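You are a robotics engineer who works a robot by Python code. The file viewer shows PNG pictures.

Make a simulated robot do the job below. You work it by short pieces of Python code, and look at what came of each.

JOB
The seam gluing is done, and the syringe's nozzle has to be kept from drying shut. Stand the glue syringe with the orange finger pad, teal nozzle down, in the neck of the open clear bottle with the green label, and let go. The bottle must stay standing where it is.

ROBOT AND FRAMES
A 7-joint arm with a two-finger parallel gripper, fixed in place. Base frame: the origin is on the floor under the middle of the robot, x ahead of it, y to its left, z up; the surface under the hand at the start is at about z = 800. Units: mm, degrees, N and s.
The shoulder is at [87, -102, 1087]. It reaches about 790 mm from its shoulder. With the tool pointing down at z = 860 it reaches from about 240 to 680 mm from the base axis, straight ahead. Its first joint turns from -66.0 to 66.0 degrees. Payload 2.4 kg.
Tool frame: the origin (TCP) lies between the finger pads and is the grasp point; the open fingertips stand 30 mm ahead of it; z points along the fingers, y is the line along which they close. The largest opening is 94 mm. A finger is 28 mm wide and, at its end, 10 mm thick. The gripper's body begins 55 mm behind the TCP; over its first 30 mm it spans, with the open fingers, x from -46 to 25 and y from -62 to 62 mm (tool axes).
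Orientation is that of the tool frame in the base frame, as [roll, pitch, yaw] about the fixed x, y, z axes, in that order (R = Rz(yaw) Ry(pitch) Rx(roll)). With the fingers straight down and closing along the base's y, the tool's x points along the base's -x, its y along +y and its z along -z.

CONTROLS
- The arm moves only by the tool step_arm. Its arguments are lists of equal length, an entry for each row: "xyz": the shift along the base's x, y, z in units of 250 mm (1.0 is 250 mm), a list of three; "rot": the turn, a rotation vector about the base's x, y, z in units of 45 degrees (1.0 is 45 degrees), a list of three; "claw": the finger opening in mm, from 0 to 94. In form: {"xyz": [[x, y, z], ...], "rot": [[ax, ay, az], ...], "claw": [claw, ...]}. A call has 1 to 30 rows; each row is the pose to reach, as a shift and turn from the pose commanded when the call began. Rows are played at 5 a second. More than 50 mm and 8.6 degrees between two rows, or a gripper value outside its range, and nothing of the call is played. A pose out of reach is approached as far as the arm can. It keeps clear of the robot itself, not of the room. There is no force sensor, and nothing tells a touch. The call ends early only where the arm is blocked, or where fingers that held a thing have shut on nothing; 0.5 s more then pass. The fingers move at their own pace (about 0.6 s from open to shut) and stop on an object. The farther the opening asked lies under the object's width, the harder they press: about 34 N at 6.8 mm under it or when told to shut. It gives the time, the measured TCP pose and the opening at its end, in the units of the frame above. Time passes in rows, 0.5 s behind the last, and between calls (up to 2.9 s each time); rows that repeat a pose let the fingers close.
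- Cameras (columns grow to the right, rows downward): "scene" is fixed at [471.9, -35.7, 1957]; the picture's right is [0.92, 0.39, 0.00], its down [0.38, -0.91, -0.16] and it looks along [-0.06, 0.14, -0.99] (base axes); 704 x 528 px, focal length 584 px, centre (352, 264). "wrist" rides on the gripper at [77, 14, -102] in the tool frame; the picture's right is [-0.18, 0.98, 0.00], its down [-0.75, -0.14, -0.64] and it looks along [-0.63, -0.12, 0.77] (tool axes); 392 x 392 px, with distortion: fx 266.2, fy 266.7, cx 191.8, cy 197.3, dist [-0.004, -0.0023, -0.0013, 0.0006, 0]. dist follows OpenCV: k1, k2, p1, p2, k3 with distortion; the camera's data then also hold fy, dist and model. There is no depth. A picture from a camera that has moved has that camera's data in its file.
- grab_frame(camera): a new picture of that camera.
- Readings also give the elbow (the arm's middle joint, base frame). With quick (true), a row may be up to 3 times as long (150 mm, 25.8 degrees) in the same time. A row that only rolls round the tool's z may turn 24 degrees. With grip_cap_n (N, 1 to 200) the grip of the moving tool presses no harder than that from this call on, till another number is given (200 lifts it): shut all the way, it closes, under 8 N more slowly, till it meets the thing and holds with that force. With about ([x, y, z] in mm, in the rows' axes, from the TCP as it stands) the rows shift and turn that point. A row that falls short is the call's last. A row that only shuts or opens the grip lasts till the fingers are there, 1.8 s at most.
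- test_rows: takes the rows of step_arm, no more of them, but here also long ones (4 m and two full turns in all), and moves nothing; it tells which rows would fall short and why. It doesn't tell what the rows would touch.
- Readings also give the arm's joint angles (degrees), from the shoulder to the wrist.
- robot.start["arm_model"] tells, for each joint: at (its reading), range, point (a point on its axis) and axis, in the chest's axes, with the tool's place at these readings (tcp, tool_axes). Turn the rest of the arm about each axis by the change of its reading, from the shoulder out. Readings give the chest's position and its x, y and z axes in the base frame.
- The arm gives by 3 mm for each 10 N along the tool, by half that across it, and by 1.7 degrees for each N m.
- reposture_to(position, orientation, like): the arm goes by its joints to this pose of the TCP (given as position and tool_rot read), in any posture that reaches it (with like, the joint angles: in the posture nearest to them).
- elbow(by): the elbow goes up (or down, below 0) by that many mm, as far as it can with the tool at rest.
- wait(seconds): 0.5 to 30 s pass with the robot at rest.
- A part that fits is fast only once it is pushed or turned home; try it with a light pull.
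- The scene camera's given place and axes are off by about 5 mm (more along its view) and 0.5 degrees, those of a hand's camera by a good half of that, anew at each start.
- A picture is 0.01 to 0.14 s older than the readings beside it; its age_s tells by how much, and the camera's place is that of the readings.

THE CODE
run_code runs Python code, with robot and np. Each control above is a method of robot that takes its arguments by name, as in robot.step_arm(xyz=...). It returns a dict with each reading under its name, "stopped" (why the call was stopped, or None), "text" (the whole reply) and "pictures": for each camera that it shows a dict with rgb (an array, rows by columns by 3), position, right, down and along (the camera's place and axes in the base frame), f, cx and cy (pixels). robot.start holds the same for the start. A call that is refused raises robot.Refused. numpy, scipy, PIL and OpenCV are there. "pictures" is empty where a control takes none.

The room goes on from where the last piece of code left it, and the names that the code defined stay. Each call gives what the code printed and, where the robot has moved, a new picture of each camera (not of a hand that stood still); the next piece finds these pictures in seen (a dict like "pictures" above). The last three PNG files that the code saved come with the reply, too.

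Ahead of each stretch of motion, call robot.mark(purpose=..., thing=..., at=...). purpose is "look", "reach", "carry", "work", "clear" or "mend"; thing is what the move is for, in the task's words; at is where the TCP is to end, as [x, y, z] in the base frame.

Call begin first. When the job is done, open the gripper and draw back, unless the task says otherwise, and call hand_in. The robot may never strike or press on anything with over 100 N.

Request:
begin()

```text
The code runs in /workdir/runs/start0.
time_s: 0.0
position: [306.5, -86.2, 1219.6]
tool_rot: [-179.9, 0.0, 180.0]
finger_gap: 93.9
joint angles: [49.5, -53.7, -15.0, 108.5, 0.0, 86.4, 4.2]
elbow: [38.6, -109.7, 1405.3]
chest position: [0.0, 0.3, 1119.6]
chest axes: [[1.0, 0.0, 0.0], [0.0, 1.0, 0.0], [0.0, 0.0, 1.0]]
at 0 s; pictures: scene, wrist
```

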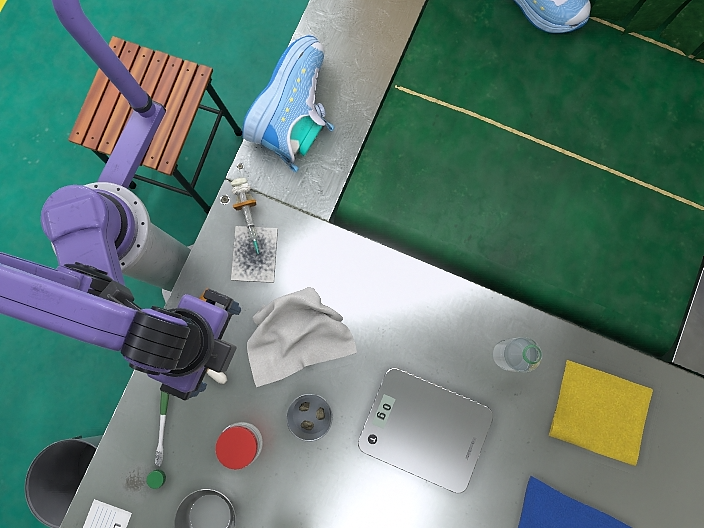

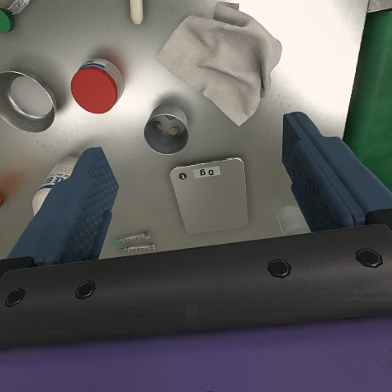

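```python
from PIL import Image
s=robot.start
for k,v in s.items():
    if k!='pictures': print(k,v)
for c,p in s['pictures'].items():
    print(c,{k:v for k,v in p.items() if k!='rgb'})
def crop(p,box,sc,name):
    im=Image.fromarray(p['rgb']).crop(box); im=im.resize((im.width*sc,im.height*sc),Image.LANCZOS); im.save(name)
P=s['pictures']
crop(P['scene'],(200,155,300,295),7,'a.png')
crop(P['scene'],(475,315,565,395),10,'b.png')
crop(P['wrist'],(0,0,392,280),3,'c.png')
```

```text
stopped None
text time_s: 0.0
position: [306.5, -86.2, 1219.6]
tool_rot: [-179.9, 0.0, 180.0]
finger_gap: 93.9
joint angles: [49.5, -53.7, -15.0, 108.5, 0.0, 86.4, 4.2]
elbow: [38.6, -109.7, 1405.3]
chest position: [0.0, 0.3, 1119.6]
chest axes: [[1.0, 0.0, 0.0], [0.0, 1.0, 0.0], [0.0, 0.0, 1.0]]
time_s 0.0
position [306.5, -86.2, 1219.6]
tool_rot [-179.9, 0.0, 180.0]
finger_gap 93.9
joint angles [49.5, -53.7, -15.0, 108.5, 0.0, 86.4, 4.2]
elbow [38.6, -109.7, 1405.3]
chest position [0.0, 0.3, 1119.6]
chest axes [[1.0, 0.0, 0.0], [0.0, 1.0, 0.0], [0.0, 0.0, 1.0]]
arm_model {'at': [49.51, -53.69, -14.95, 108.52, -0.01, 86.44, 4.19], 'range': [[-64.0, 64.0], [-129.0, 129.0], [-84.0, 118.0], [2.0, 147.0], [-164.0, 164.0], [-115.0, 115.0], [-172.0, 172.0]], 'point': [[0.0, 0.0, -113.0], [87.0, -101.9, -33.0], [87.0, -101.9, 0.0], [37.6, -105.5, 288.2], [124.9, -99.1, 309.3], [306.8, -85.8, 297.9], [306.8, -85.8, 234.9]], 'axis': [[0.0, 0.0, -1.0], [0.0, 0.0, -1.0], [-0.073, 0.9973, 0.0], [-0.073, 0.9973, 0.0], [0.9954, 0.0729, -0.0622], [-0.073, 0.9973, -0.0001], [0.0, -0.0001, -1.0]], 'slides': [False, False, False, False, False, False, False], 'tcp': [306.8, -85.8, 99.9], 'tool_axes': [[-1.0, 0.0, 0.0], [0.0, 1.0, -0.0001], [0.0, -0.0001, -1.0]]}
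scene {'position': array([ 471.9,  -35.7, 1957. ]), 'right': array([0.9218, 0.3878, 0.    ]), 'down': array([ 0.383 , -0.9105, -0.1561]), 'along': array([-0.0605,  0.1438, -0.9877]), 'f': 584.1, 'cx': 352.0, 'cy': 264.0, 'age_s': 0.07}
wrist {'position': array([ 230.9,  -71.8, 1322.3]), 'right': array([1.830e-01, 9.831e-01, 9.000e-04]), 'down': array([ 0.7534, -0.1408,  0.6423]), 'along': array([ 0.6316, -0.1169, -0.7664]), 'f': 266.2, 'cx': 191.8, 'cy': 197.3, 'fy': 266.7, 'dist': array([-0.004 , -0.0023, -0.0013,  0.0006,  0.    ]), 'model': 'radial', 'age_s': 0.026}
at 0 s; pictures: a.png, b.png, c.png
```

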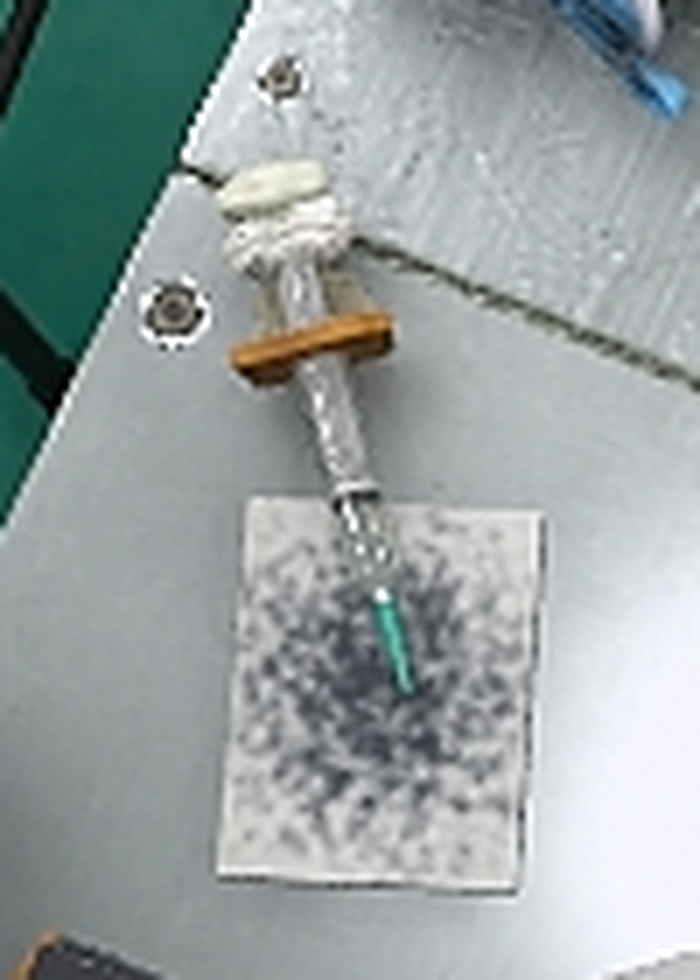

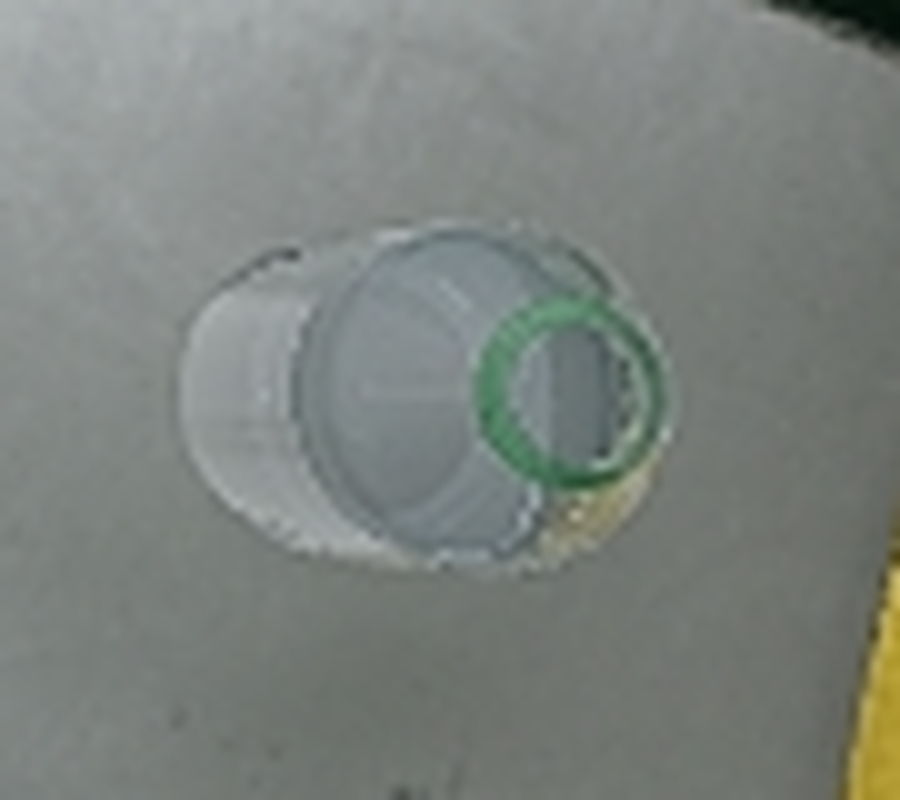

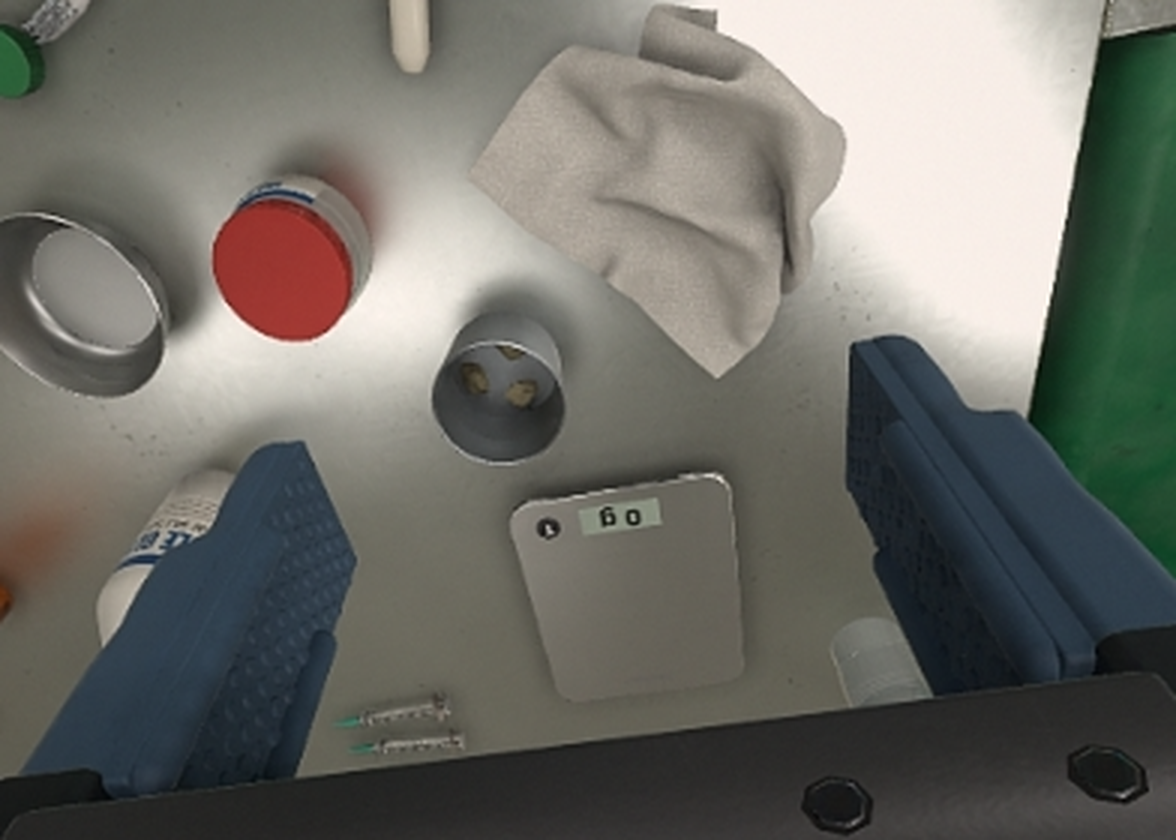

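```python
import cv2
from scipy.spatial.transform import Rotation as Rot
def ray(p,u,v):
    if 'dist' in p:
        K=np.array([[p['f'],0,p['cx']],[0,p['fy'],p['cy']],[0,0,1]])
        x,y=cv2.undistortPoints(np.array([[[u,v]]],float),K,np.array(p['dist']))[0,0]
    else:
        x,y=(u-p['cx'])/p['f'],(v-p['cy'])/p['f']
    d=p['along']+x*p['right']+y*p['down']
    return np.array(p['position'],float),d/np.linalg.norm(d)
def atz(p,u,v,z):
    o,d=ray(p,u,v); return o+d*(z-o[2])/d[2]
def proj(p,X):
    X=np.atleast_2d(np.array(X,float))-p['position']
    c=np.stack([X@p['right'],X@p['down'],X@p['along']],1)
    K=np.array([[p['f'],0,p['cx']],[0,p.get('fy',p['f']),p['cy']],[0,0,1]])
    return cv2.projectPoints(c,np.zeros(3),np.zeros(3),K,np.array(p.get('dist',np.zeros(5)),float))[0][:,0]
def tri(*rays):
    A=np.zeros((3,3));b=np.zeros(3)
    for o,d in rays:
        M=np.eye(3)-np.outer(d,d);A+=M;b+=M@o
    X=np.linalg.solve(A,b)
    return X,[float(np.linalg.norm(np.cross(X-o,d))) for o,d in rays]
np.set_printoptions(precision=1,suppress=True)
def avg(cam,n=12):
    fr=[robot.grab_frame(camera=cam)['pictures'][cam] for i in range(n)]
    p=dict(fr[-1]); p['rgb']=np.mean([f['rgb'].astype(float) for f in fr],0).round().astype(np.uint8); return p
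S0=avg('scene'); W0=avg('wrist')
def cp(box,sc,x,y): return box[0]+x/sc-0.5,box[1]+y/sc-0.5
for n,(x,y) in dict(top=(272,185),fl=(288,245),pad=(313,345),ring=(357,492),nz0=(385,600),tip=(408,692)).items():
    u,v=cp((200,155),7,x,y); print(n,[atz(S0,u,v,z) for z in (800,830,860,900)])
for n,(x,y) in dict(neck=(575,392),base=(330,405)).items():
    u,v=cp((475,315),10,x,y); print(n,[atz(S0,u,v,z) for z in (800,860,900,940)])
print('button',tri(ray(S0,372.5,439),ray(W0,182,175.5)))
print('cloth',tri(ray(S0,356,351),ray(W0,238.5,125.5)),tri(ray(S0,256,386.5),ray(W0,156,58)))
print('redlid',tri(ray(S0,236.5,447.5),ray(W0,94,90)))
crop(S0,(215,165,280,265),10,'a.png')
crop(S0,(0,0,704,528),2,'b.png')
crop(W0,(255,185,335,255),10,'c.png')
```

```text
top [array([119.2, 201.4, 800. ]), array([128.4, 195.2, 830. ]), array([137.5, 189.1, 860. ]), array([149.7, 180.9, 900. ])]
fl [array([131.1, 186.7, 800. ]), array([139.9, 180.9, 830. ]), array([148.7, 175.1, 860. ]), array([160.5, 167.4, 900. ])]
pad [array([150.3, 162.1, 800. ]), array([158.6, 157. , 830. ]), array([167. , 151.8, 860. ]), array([178.1, 145. , 900. ])]
ring [array([180.2, 127.1, 800. ]), array([187.7, 122.9, 830. ]), array([195.3, 118.7, 860. ]), array([205.4, 113.1, 900. ])]
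nz0 [array([200.8, 101.2, 800. ]), array([207.8,  97.7, 830. ]), array([214.8,  94.1, 860. ]), array([224.2,  89.4, 900. ])]
tip [array([218. ,  79.2, 800. ]), array([224.5,  76.3, 830. ]), array([231.1,  73.3, 860. ]), array([239.9,  69.3, 900. ])]
neck [array([794.8, 105.5, 800. ]), array([778.1,  98.2, 860. ]), array([766.9,  93.3, 900. ]), array([755.8,  88.4, 940. ])]
base [array([751.5,  84.6, 800. ]), array([737. ,  78.3, 860. ]), array([727.3,  74.2, 900. ]), array([717.7,  70. , 940. ])]
button (array([ 566.1, -158.5,  834.9]), [2.3848709914433, 2.384870991443268])
cloth (array([475. , -23. , 825.4]), [0.5789689729286622, 0.5789689729286599]) (array([ 326.6, -154.8,  826.1]), [3.823261974173453, 3.8232619741734295])
redlid (array([ 345.1, -262.2,  868.2]), [3.7267404363882046, 3.7267404363881775])
at 0 s; pictures: a.png, b.png, c.png
```

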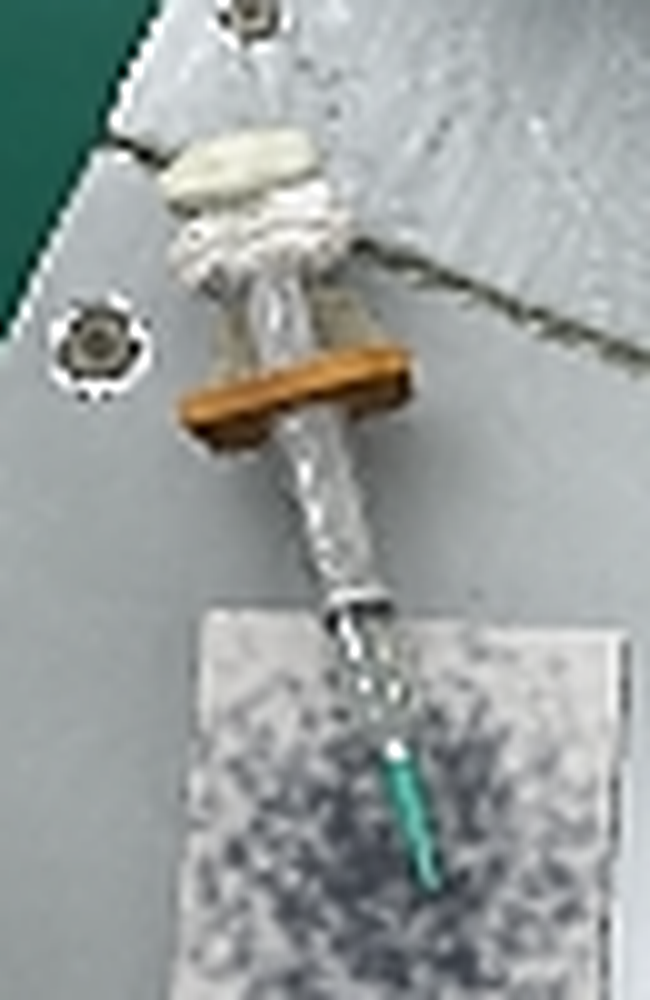

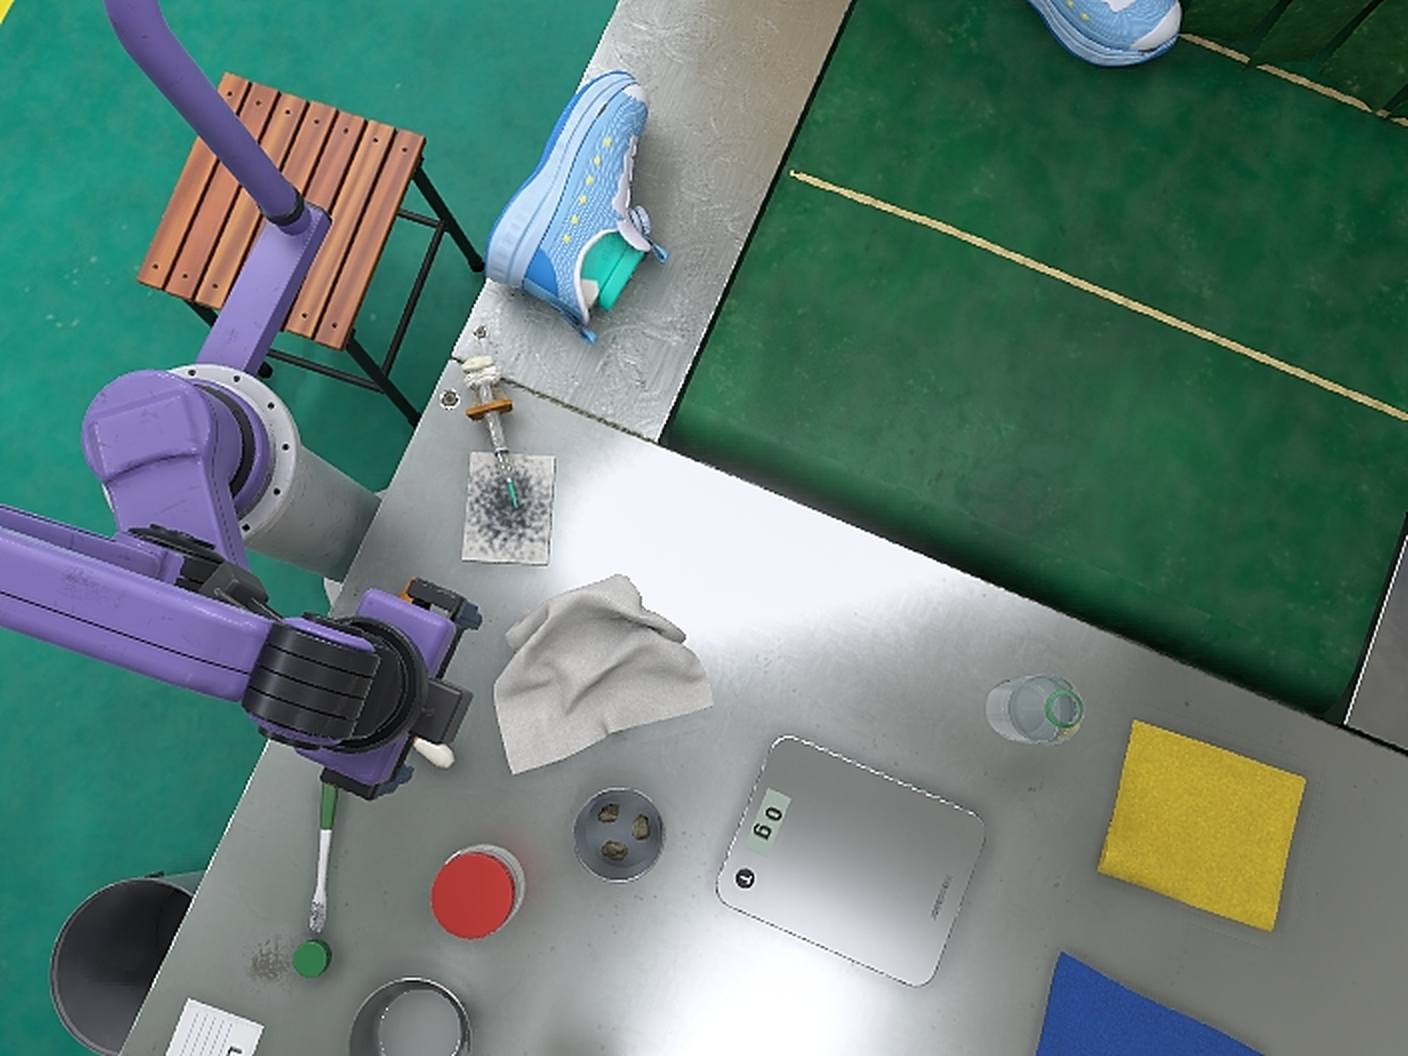

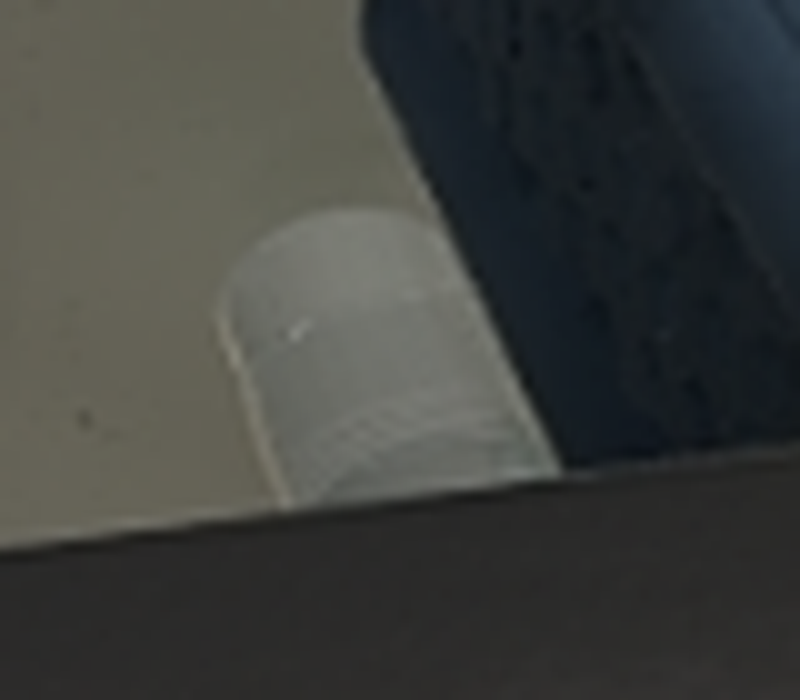

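```python
from scipy.spatial.transform import Slerp
def Rrpy(r): return Rot.from_euler('xyz',r,degrees=True)
cmd={'p':np.array(s['position'],float),'R':Rrpy([180,0,180]),'g':94.0}
def ease(n,a=0.25):
    t=np.arange(1,n+1)/n; vm=1/(1-a)
    return np.where(t<a,vm*t*t/(2*a),np.where(t>1-a,1-vm*(1-t)**2/(2*a),vm*(t-a/2)))
def rows_of(Ps,Rs,Gs):
    return dict(xyz=[((p-cmd['p'])/250).tolist() for p in Ps],
                rot=[((R*cmd['R'].inv()).as_rotvec(degrees=True)/45).tolist() for R in Rs],claw=[float(g) for g in Gs])
def line(p,R=None,g=None,v=40,w=8,nmin=3,via=None):
    p=np.array(p,float); R=cmd['R'] if R is None else R; g=cmd['g'] if g is None else g
    rv=(R*cmd['R'].inv()).as_rotvec()
    for n in range(nmin,31):
        e=ease(n)
        if via is None: Ps=[cmd['p']+(p-cmd['p'])*k for k in e]
        else: Ps=[(1-k)**2*cmd['p']+2*k*(1-k)*np.array(via,float)+k*k*p for k in e]
        dp=np.linalg.norm(np.diff([cmd['p']]+Ps,axis=0),axis=1).max(); da=np.diff(np.r_[0,e]).max()*np.degrees(np.linalg.norm(rv))
        if dp<=v and da<=w: break
    return Ps,[Rot.from_rotvec(rv*k)*cmd['R'] for k in e],[g]*n
log=[]
def play(path):
    Ps,Rs,Gs=path
    r=robot.step_arm(**rows_of(Ps,Rs,Gs)); cmd.update(p=Ps[-1],R=Rs[-1],g=Gs[-1]); log.append(r); print(r['text']); return r
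def test(path):
    r=robot.test_rows(**rows_of(*path)); print(len(path[0]),'rows',r['text']); return r
def Rxz(x,z):
    x=np.array(x,float);z=np.array(z,float);z/=np.linalg.norm(z);x-=z*(x@z);x/=np.linalg.norm(x)
    return Rot.from_matrix(np.stack([x,np.cross(z,x),z],1))
n0=np.array([0.61,-0.79,0])
R1=Rxz(n0,[0,0,-1])
path1=line([212,88,975],R1)
test(path1)
test(line([145,175,835],R1))
print(atz(S0,145,105,980),atz(S0,245,135,850),atz(S0,295,168,830),atz(S0,226,179,815),atz(S0,331,221,815))
```

```text
22 rows every row is in reach
22 rows every row is in reach
[-36.1 227.1 980. ] [107.3 282.3 850. ] [221.9 263.7 830. ] [ 99.  192.3 815. ] [329.4 194.6 815. ]
at 0 s; pictures: scene, wrist
```

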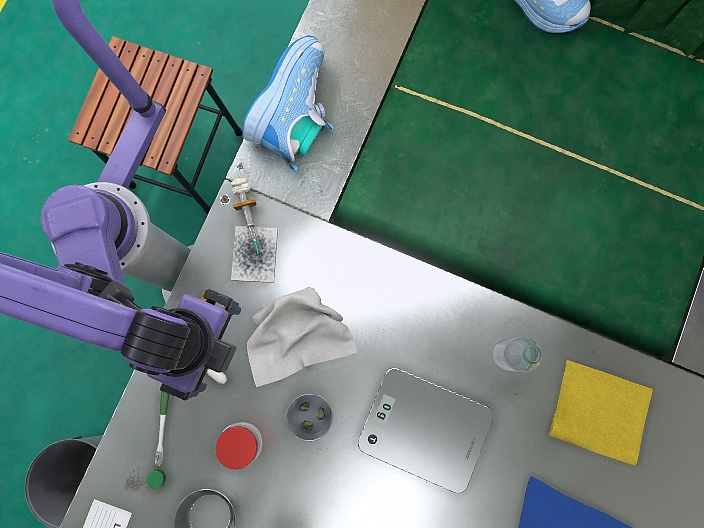

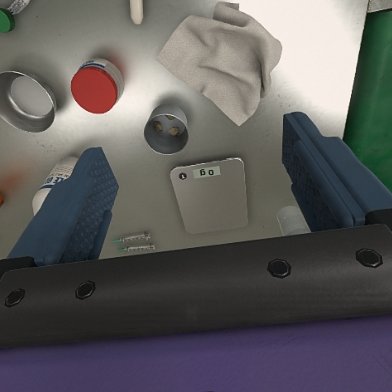

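```python
robot.mark(purpose="reach",thing="glue syringe with the orange finger pad",at=[145,175,830])
r=play(line([198,106,955],R1,80))
S1=avg('scene'); W1=avg('wrist')
crop(W1,(0,0,392,280),3,'a.png')
crop(S1,(0,0,704,528),2,'b.png')
```

```text
time_s: 4.8
position: [197.1, 106.7, 953.5]
tool_rot: [-180.0, 0.0, -52.4]
finger_gap: 80.3
joint angles: [49.9, -111.8, 16.9, 140.6, 0.1, 22.5, -65.9]
elbow: [139.4, -5.5, 1390.7]
joints allow a turn about the tool's z of: [240.0, -100.0]
chest position: [0.0, 0.3, 1119.6]
chest axes: [[1.0, 0.0, 0.0], [0.0, 1.0, 0.0], [0.0, 0.0, 1.0]]
at 5 s; pictures: scene, wrist, a.png, b.png
```

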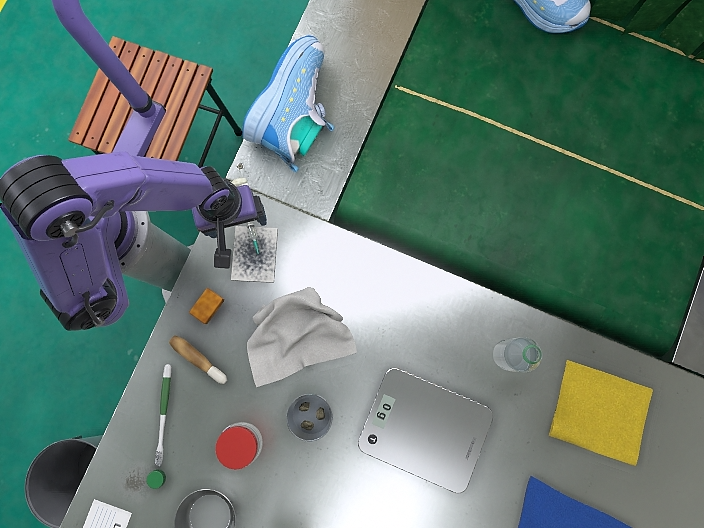

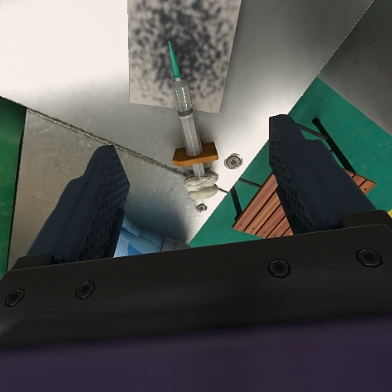

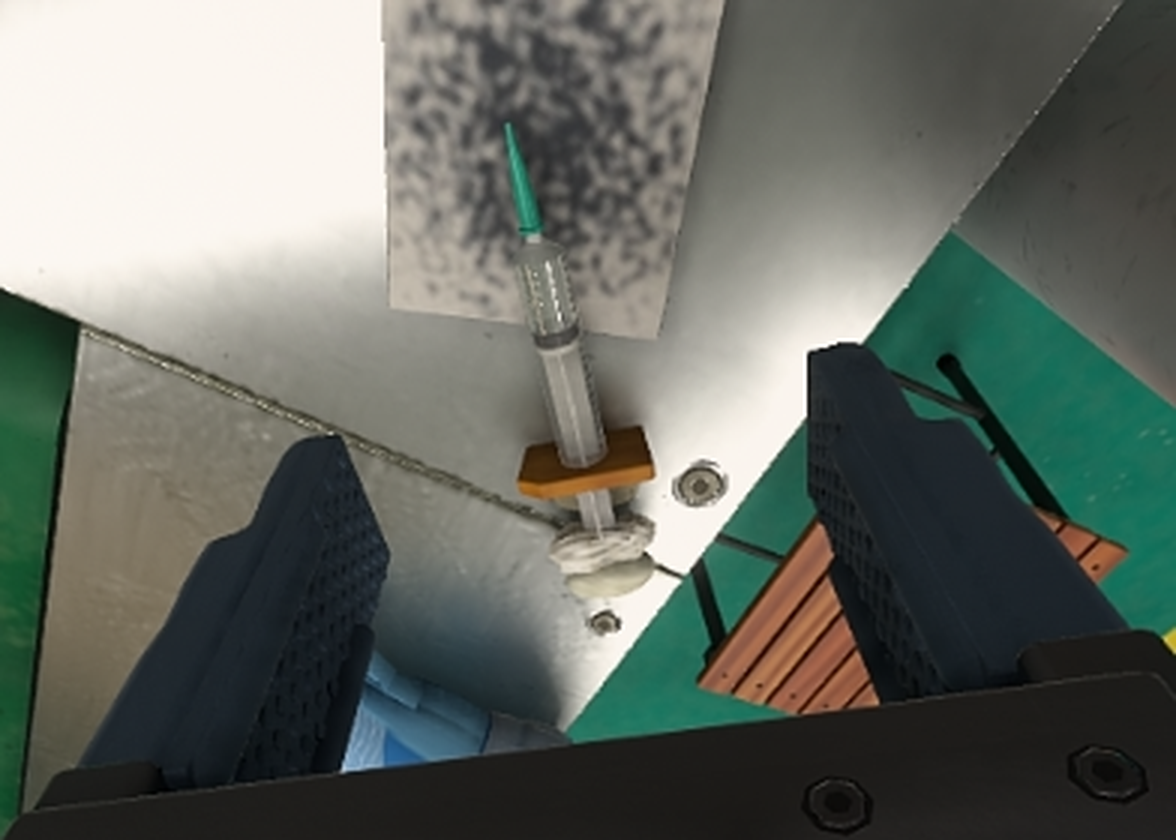

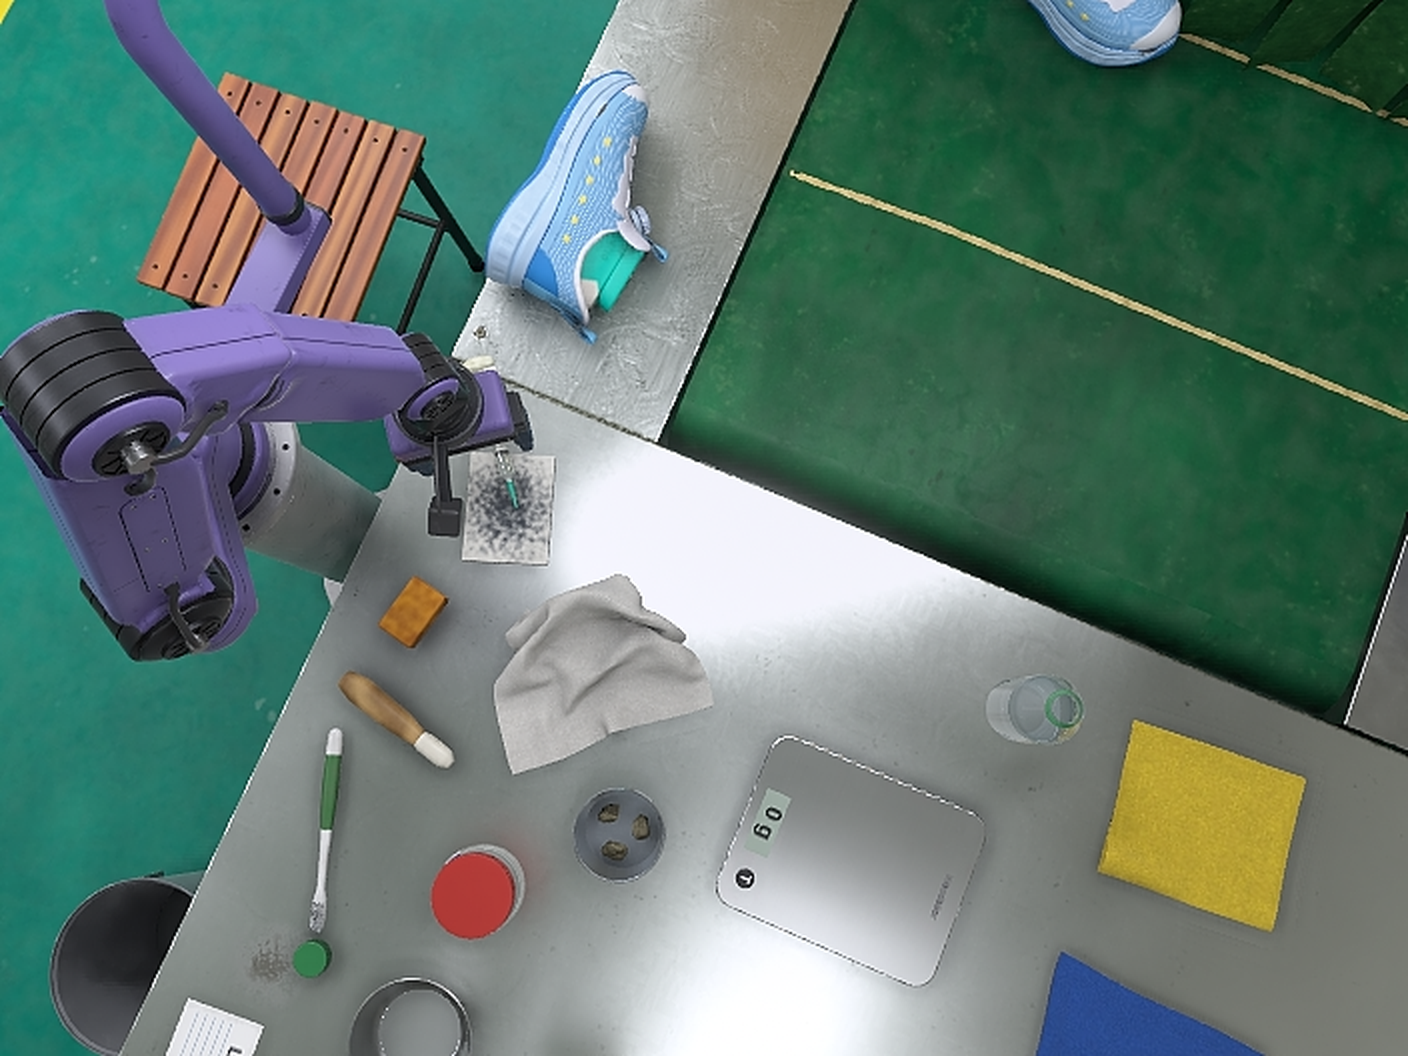

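```python
crop(W1,(155,120,255,220),10,'a.png')
crop(W1,(120,25,230,125),10,'b.png')
crop(S0,(210,155,290,290),8,'c.png')
print({k:v for k,v in W1.items() if k!='rgb'})
```

```text
{'position': array([ 234.5,   36.9, 1056.8]), 'right': array([-0.9, -0.5, -0. ]), 'down': array([-0.3,  0.7,  0.6]), 'along': array([-0.3,  0.6, -0.8]), 'f': 266.2, 'cx': 191.8, 'cy': 197.3, 'fy': 266.7, 'dist': array([-0., -0., -0.,  0.,  0.]), 'model': 'radial', 'age_s': 0.031}
at 5 s; pictures: a.png, b.png, c.png
```

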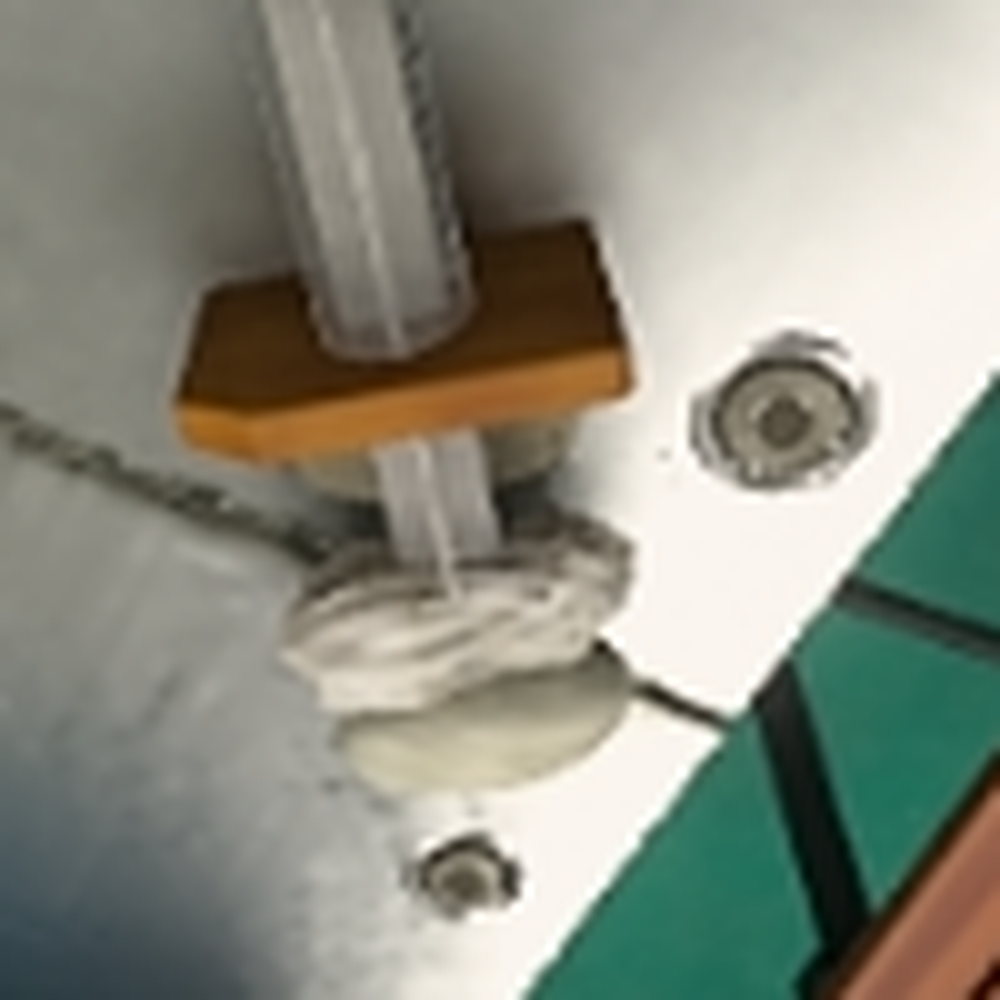

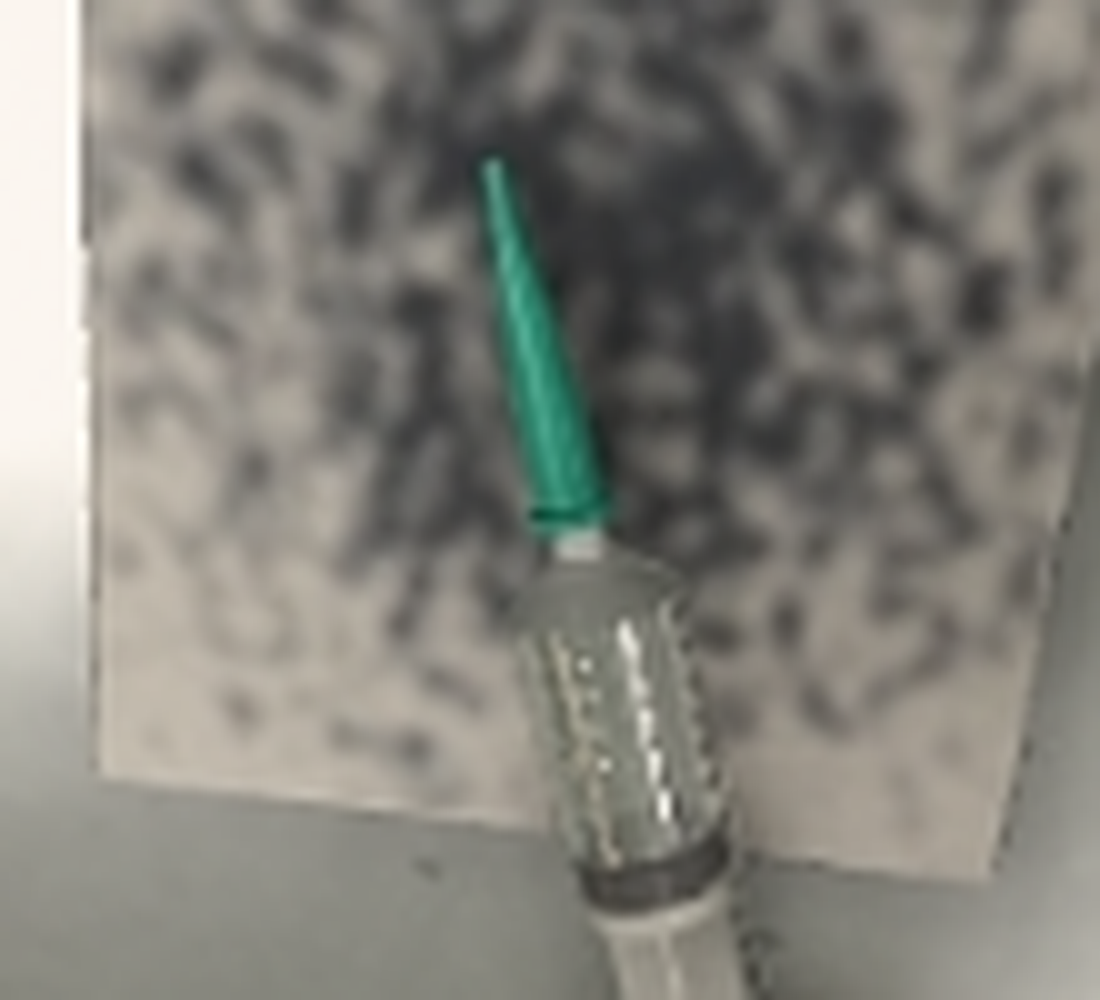

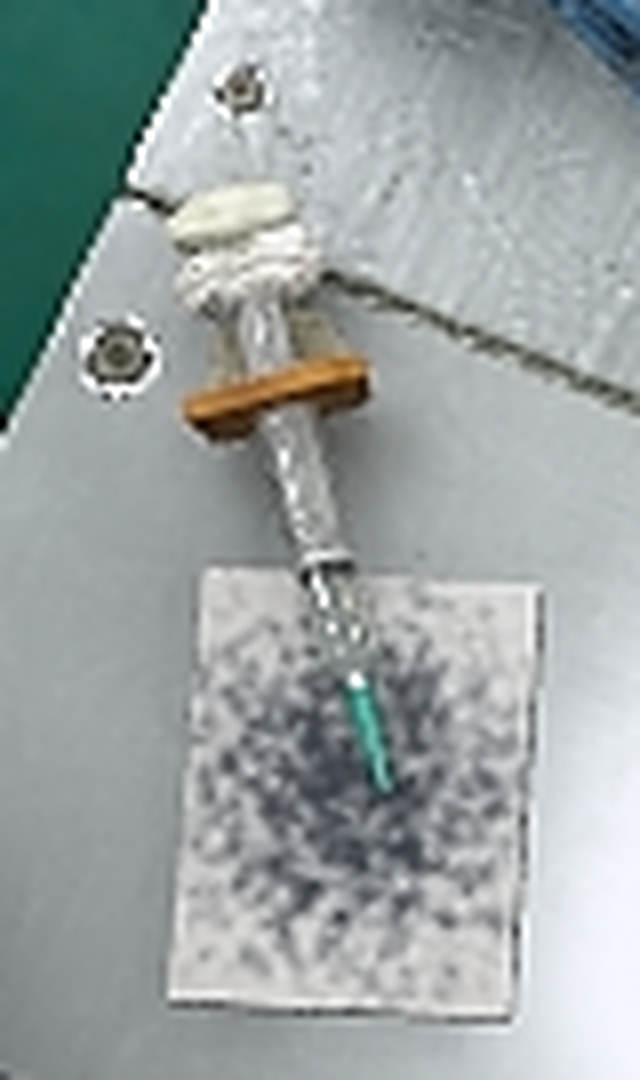

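```python
A=lambda x,y:cp((155,120),10,x,y); B=lambda x,y:cp((120,25),10,x,y); C=lambda x,y:cp((210,155),8,x,y); D=lambda x,y:cp((0,0),3,x,y)
obs={'bolt1':{'W1':A(784,420),'S':C(119,354)},
 'bolt2':{'W1':A(466,880),'S':C(242,90)},
 'papR':{'W1':B(99,776),'S':C(541,586)},
 'papL':{'W1':B(989,881),'S':C(204,566)},
 'tip':{'W1':B(490,158),'S':C(386,793)},
 'nz0':{'W1':B(572,530),'S':C(358,688)},
 'ring':{'W1':B(655,872),'S':C(328,568)},
 'padA':{'W1':A(630,370),'S':C(186,410)},
 'padB':{'W1':A(178,420),'S':C(370,372)},
 'conv':{'W1':D(82,327),'S':(330.5,220.5)}}
cams={'S':S0,'W0':W0,'W1':W1}
for k,o in obs.items():
    X,e=tri(*[ray(cams[c],*uv) for c,uv in o.items()]); print(k,X,np.round(e,1),'| z810',atz(W1,*o['W1'],810),atz(S0,*o['S'],810))
for z in (820,830,840): print(atz(W1,*A(410,405),z))
```

```text
bolt1 [114.9 157.5 802.9] [5.6 5.6] | z810 [123.7 155.6 810. ] [111.7 154.4 810. ]
bolt2 [116.7 230.7 809.5] [5.3 5.3] | z810 [122.5 230.6 810. ] [111.5 229.7 810. ]
papR [241.8 135.2 836.2] [2.5 2.5] | z810 [244.7 144.8 810. ] [234.5 140.9 810. ]
papL [165.2 110.2 828.6] [5.5 5.5] | z810 [165.7 115.8 810. ] [154.4 112.8 810. ]
tip [233.   71.9 867.5] [0.2 0.2] | z810 [232.6  82.3 810. ] [220.3  77.7 810. ]
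nz0 [217.6  91.2 865.9] [2.1 2.1] | z810 [214.6 105.1 810. ] [202.9  99.3 810. ]
ring [196.5 117.8 846.2] [4.2 4.2] | z810 [194.5 129.5 810. ] [183.3 124.4 810. ]
padA [146.3 144.5 836.1] [5.1 5.1] | z810 [141.8 157.8 810. ] [133.4 147.7 810. ]
padB [184.5 168.4 840.5] [4.3 4.3] | z810 [182.4 185.6 810. ] [172.2 174.7 810. ]
conv [328.4 195.  811.4] [1.2 1.2] | z810 [329.5 194.8 810. ] [327.4 196.2 810. ]
[163.8 167.  820. ]
[166.8 161.5 830. ]
[169.8 156.  840. ]
at 5 s; pictures: none, as the robot has not moved
```

```python
robot.mark(purpose="reach",thing="glue syringe with the orange finger pad",at=[164,164,845])
n1=np.array([np.cos(np.radians(-54)),np.sin(np.radians(-54)),0])
r=play(line([165,162,905],Rxz(n1,[0,0,-1]),72,v=24))
S2=avg('scene'); W2=avg('wrist')
crop(W2,(0,0,392,280),3,'a.png')
crop(W2,(135,80,265,210),8,'b.png')
crop(W2,(110,0,260,110),8,'c.png')
```

```text
time_s: 6.3
position: [164.3, 162.1, 905.7]
tool_rot: [-180.0, -0.1, -54.1]
finger_gap: 72.2
joint angles: [42.9, -118.2, 30.6, 135.1, -0.2, 14.3, -50.5]
elbow: [139.8, 72.6, 1358.6]
joints allow a turn about the tool's z of: [230.0, -130.0]
chest position: [0.0, 0.3, 1119.6]
chest axes: [[1.0, 0.0, 0.0], [0.0, 1.0, 0.0], [0.0, 0.0, 1.0]]
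at 6 s; pictures: scene, wrist, a.png, b.png, c.png
```

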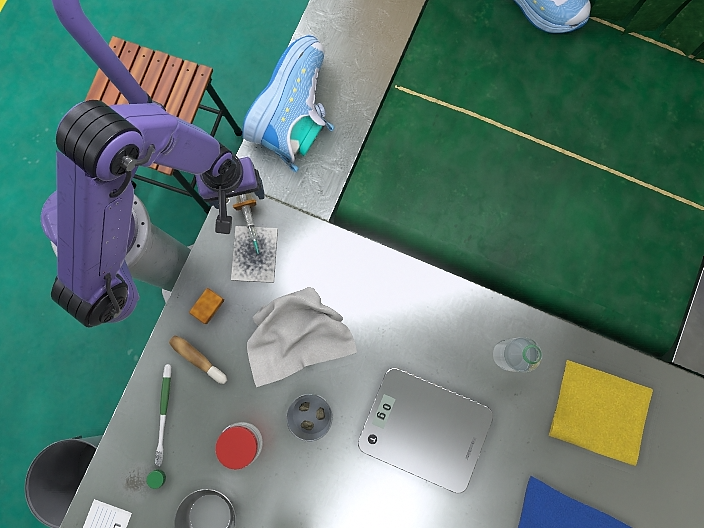

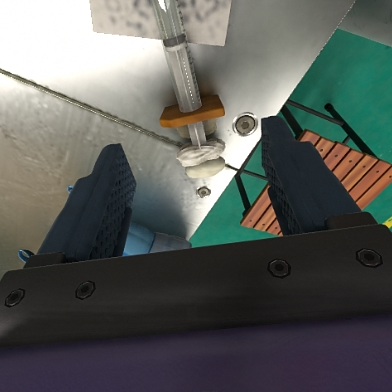

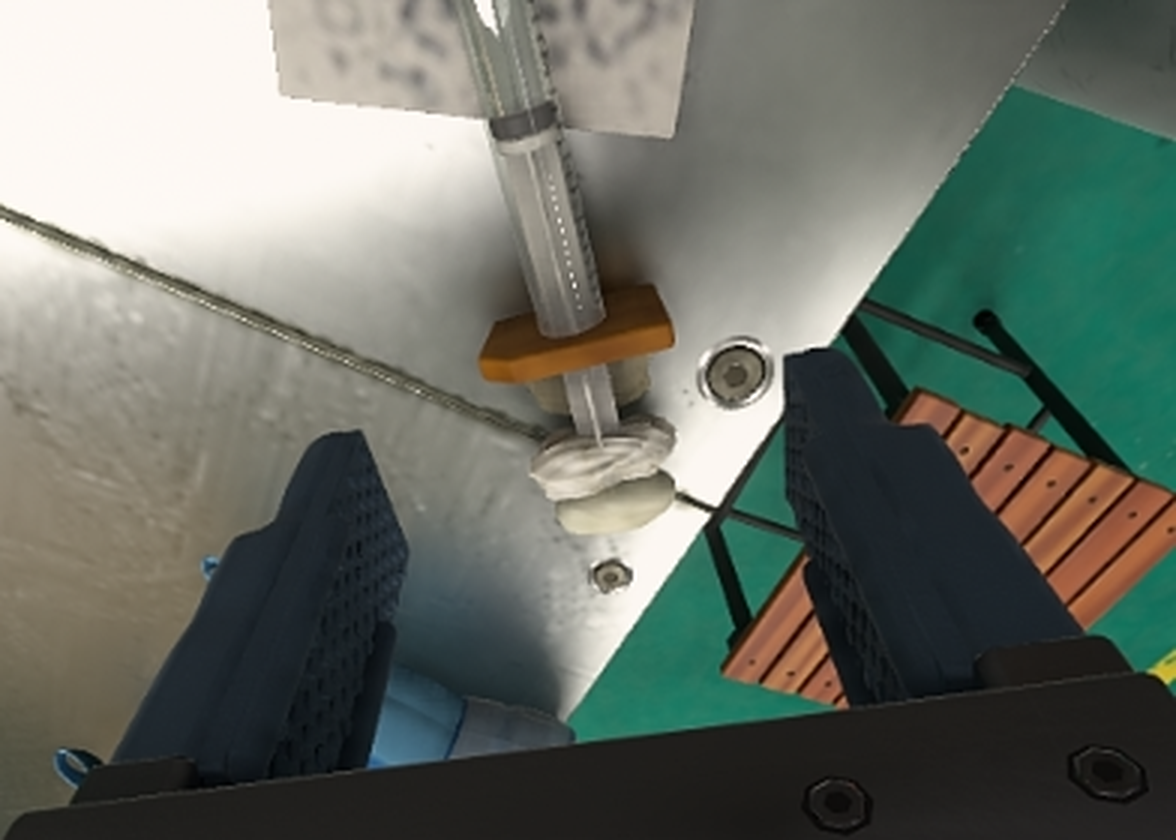

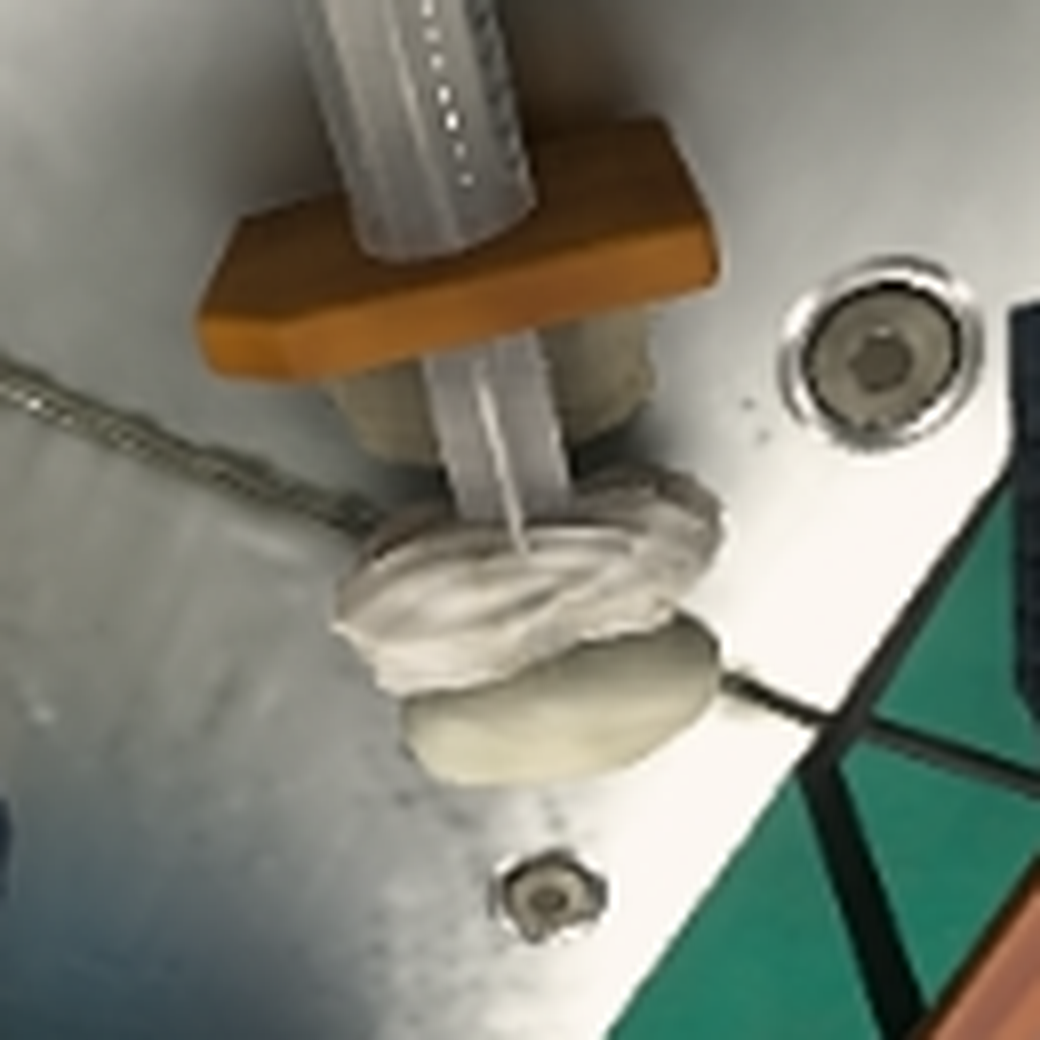

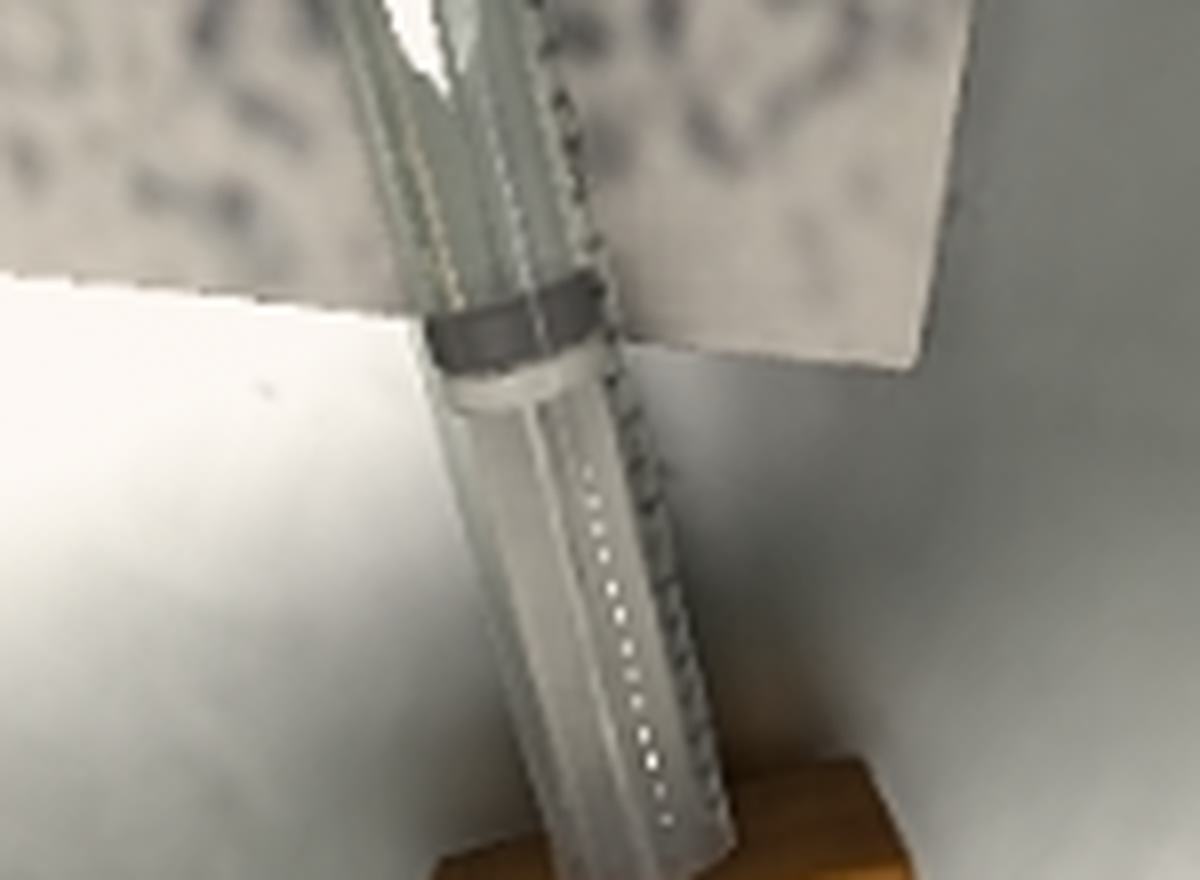

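```python
E=lambda x,y:cp((135,80),8,x,y); F=lambda x,y:cp((110,0),8,x,y)
cams['W2']=W2
obs['bolt1']['W2']=E(881,358); obs['bolt2']['W2']=E(549,899)
obs['papR']['W2']=D(280,94); obs['papL']['W2']=F(916,370)
obs['ring']['W2']=F(518,322); obs['ring']['W1']=B(653,866)
obs['speck']={'W1':B(430,866),'W2':F(266,390)}
obs['blot1']={'W1':B(412,745),'W2':F(233,205)}
obs['blot2']={'W1':B(240,708),'W2':F(22,160)}
obs['blot3']={'W1':B(785,630),'W2':F(667,18)}
obs['p_lowR']={'W1':A(588,219),'W2':E(660,117)}
obs['p_lowL']={'W1':A(208,288),'W2':E(241,217)}
obs['p_upL']={'W1':A(174,403),'W2':E(197,316)}
obs['p_upL2']={'W1':A(243,412),'W2':E(281,320)}
obs['p_upR']={'W1':A(620,347),'W2':E(703,217)}
obs['p_bkL']={'W1':A(186,444),'W2':E(214,374)}
obs['p_bkR']={'W1':A(634,388),'W2':E(719,278)}
obs['rod']={'W1':A(455,597),'W2':E(524,553)}
obs['wrapL']={'W1':A(279,654),'W2':E(331,626)}
for k,o in obs.items():
    if 'W2' in o:
        X,e=tri(*[ray(cams[c],*o[c]) for c in('W1','W2')]); print(k,X,np.round(e,1))
for i in range(3):
    r=robot.grab_frame(camera='wrist'); print(r['text'])
```

```text
bolt1 [121.4 158.  805. ] [0.1 0.1]
bolt2 [118.9 236.5 802.3] [0.2 0.2]
papR [244.6 144.4 810.7] [0.1 0.1]
papL [164.9 116.4 807.8] [0.3 0.3]
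ring [196.2 125.4 819.4] [0.3 0.3]
speck [213.2 142.2 801.6] [0.1 0.1]
blot1 [219.6 129.5 807.9] [0.2 0.2]
blot2 [235.2 133.5 808.7] [0. 0.]
blot3 [193.8 103.8 810.5] [0.3 0.3]
p_lowR [152.8 146.9 804. ] [0.1 0.1]
p_lowL [184.8 173.2 802.7] [0.1 0.1]
p_upL [186.7 174.4 825.6] [0.2 0.2]
p_upL2 [180.2 171.  827.3] [0.5 0.5]
p_upR [152.1 145.1 832.2] [0.2 0.2]
p_bkL [183.  180.2 822.5] [0.1 0.1]
p_bkR [147.3 150.2 828.7] [0.2 0.2]
rod [149.  184.4 823.1] [0.2 0.2]
wrapL [162.7 200.1 823.1] [0.1 0.1]
taken
taken
taken
at 6 s; pictures: none, as the robot has not moved
```

```python
def cropg(p,box,sc,gam=1.0):
    a=(255*(p['rgb']/255.)**gam).astype(np.uint8)
    im=Image.fromarray(a).crop(box); return im.resize((im.width*sc,im.height*sc),Image.BICUBIC)
def mosaic(ims,cols,name):
    w,h=ims[0].size; M=Image.new('RGB',(w*cols,h*((len(ims)+cols-1)//cols)))
    for i,im in enumerate(ims): M.paste(im,((i%cols)*w,(i//cols)*h))
    M.save(name)
mosaic([cropg(W0,(75,135,145,205),8,.6),cropg(W0,(250,105,320,175),8,.6),cropg(W2,(75,135,145,205),8,.6),cropg(W2,(250,105,320,175),8,.6)],2,'a.png')
cropg(W0,(130,40,270,245),6).save('b.png')
cropg(S0,(240,335,500,500),5).save('c.png')
```

```text
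at 6 s; pictures: a.png, b.png, c.png
```

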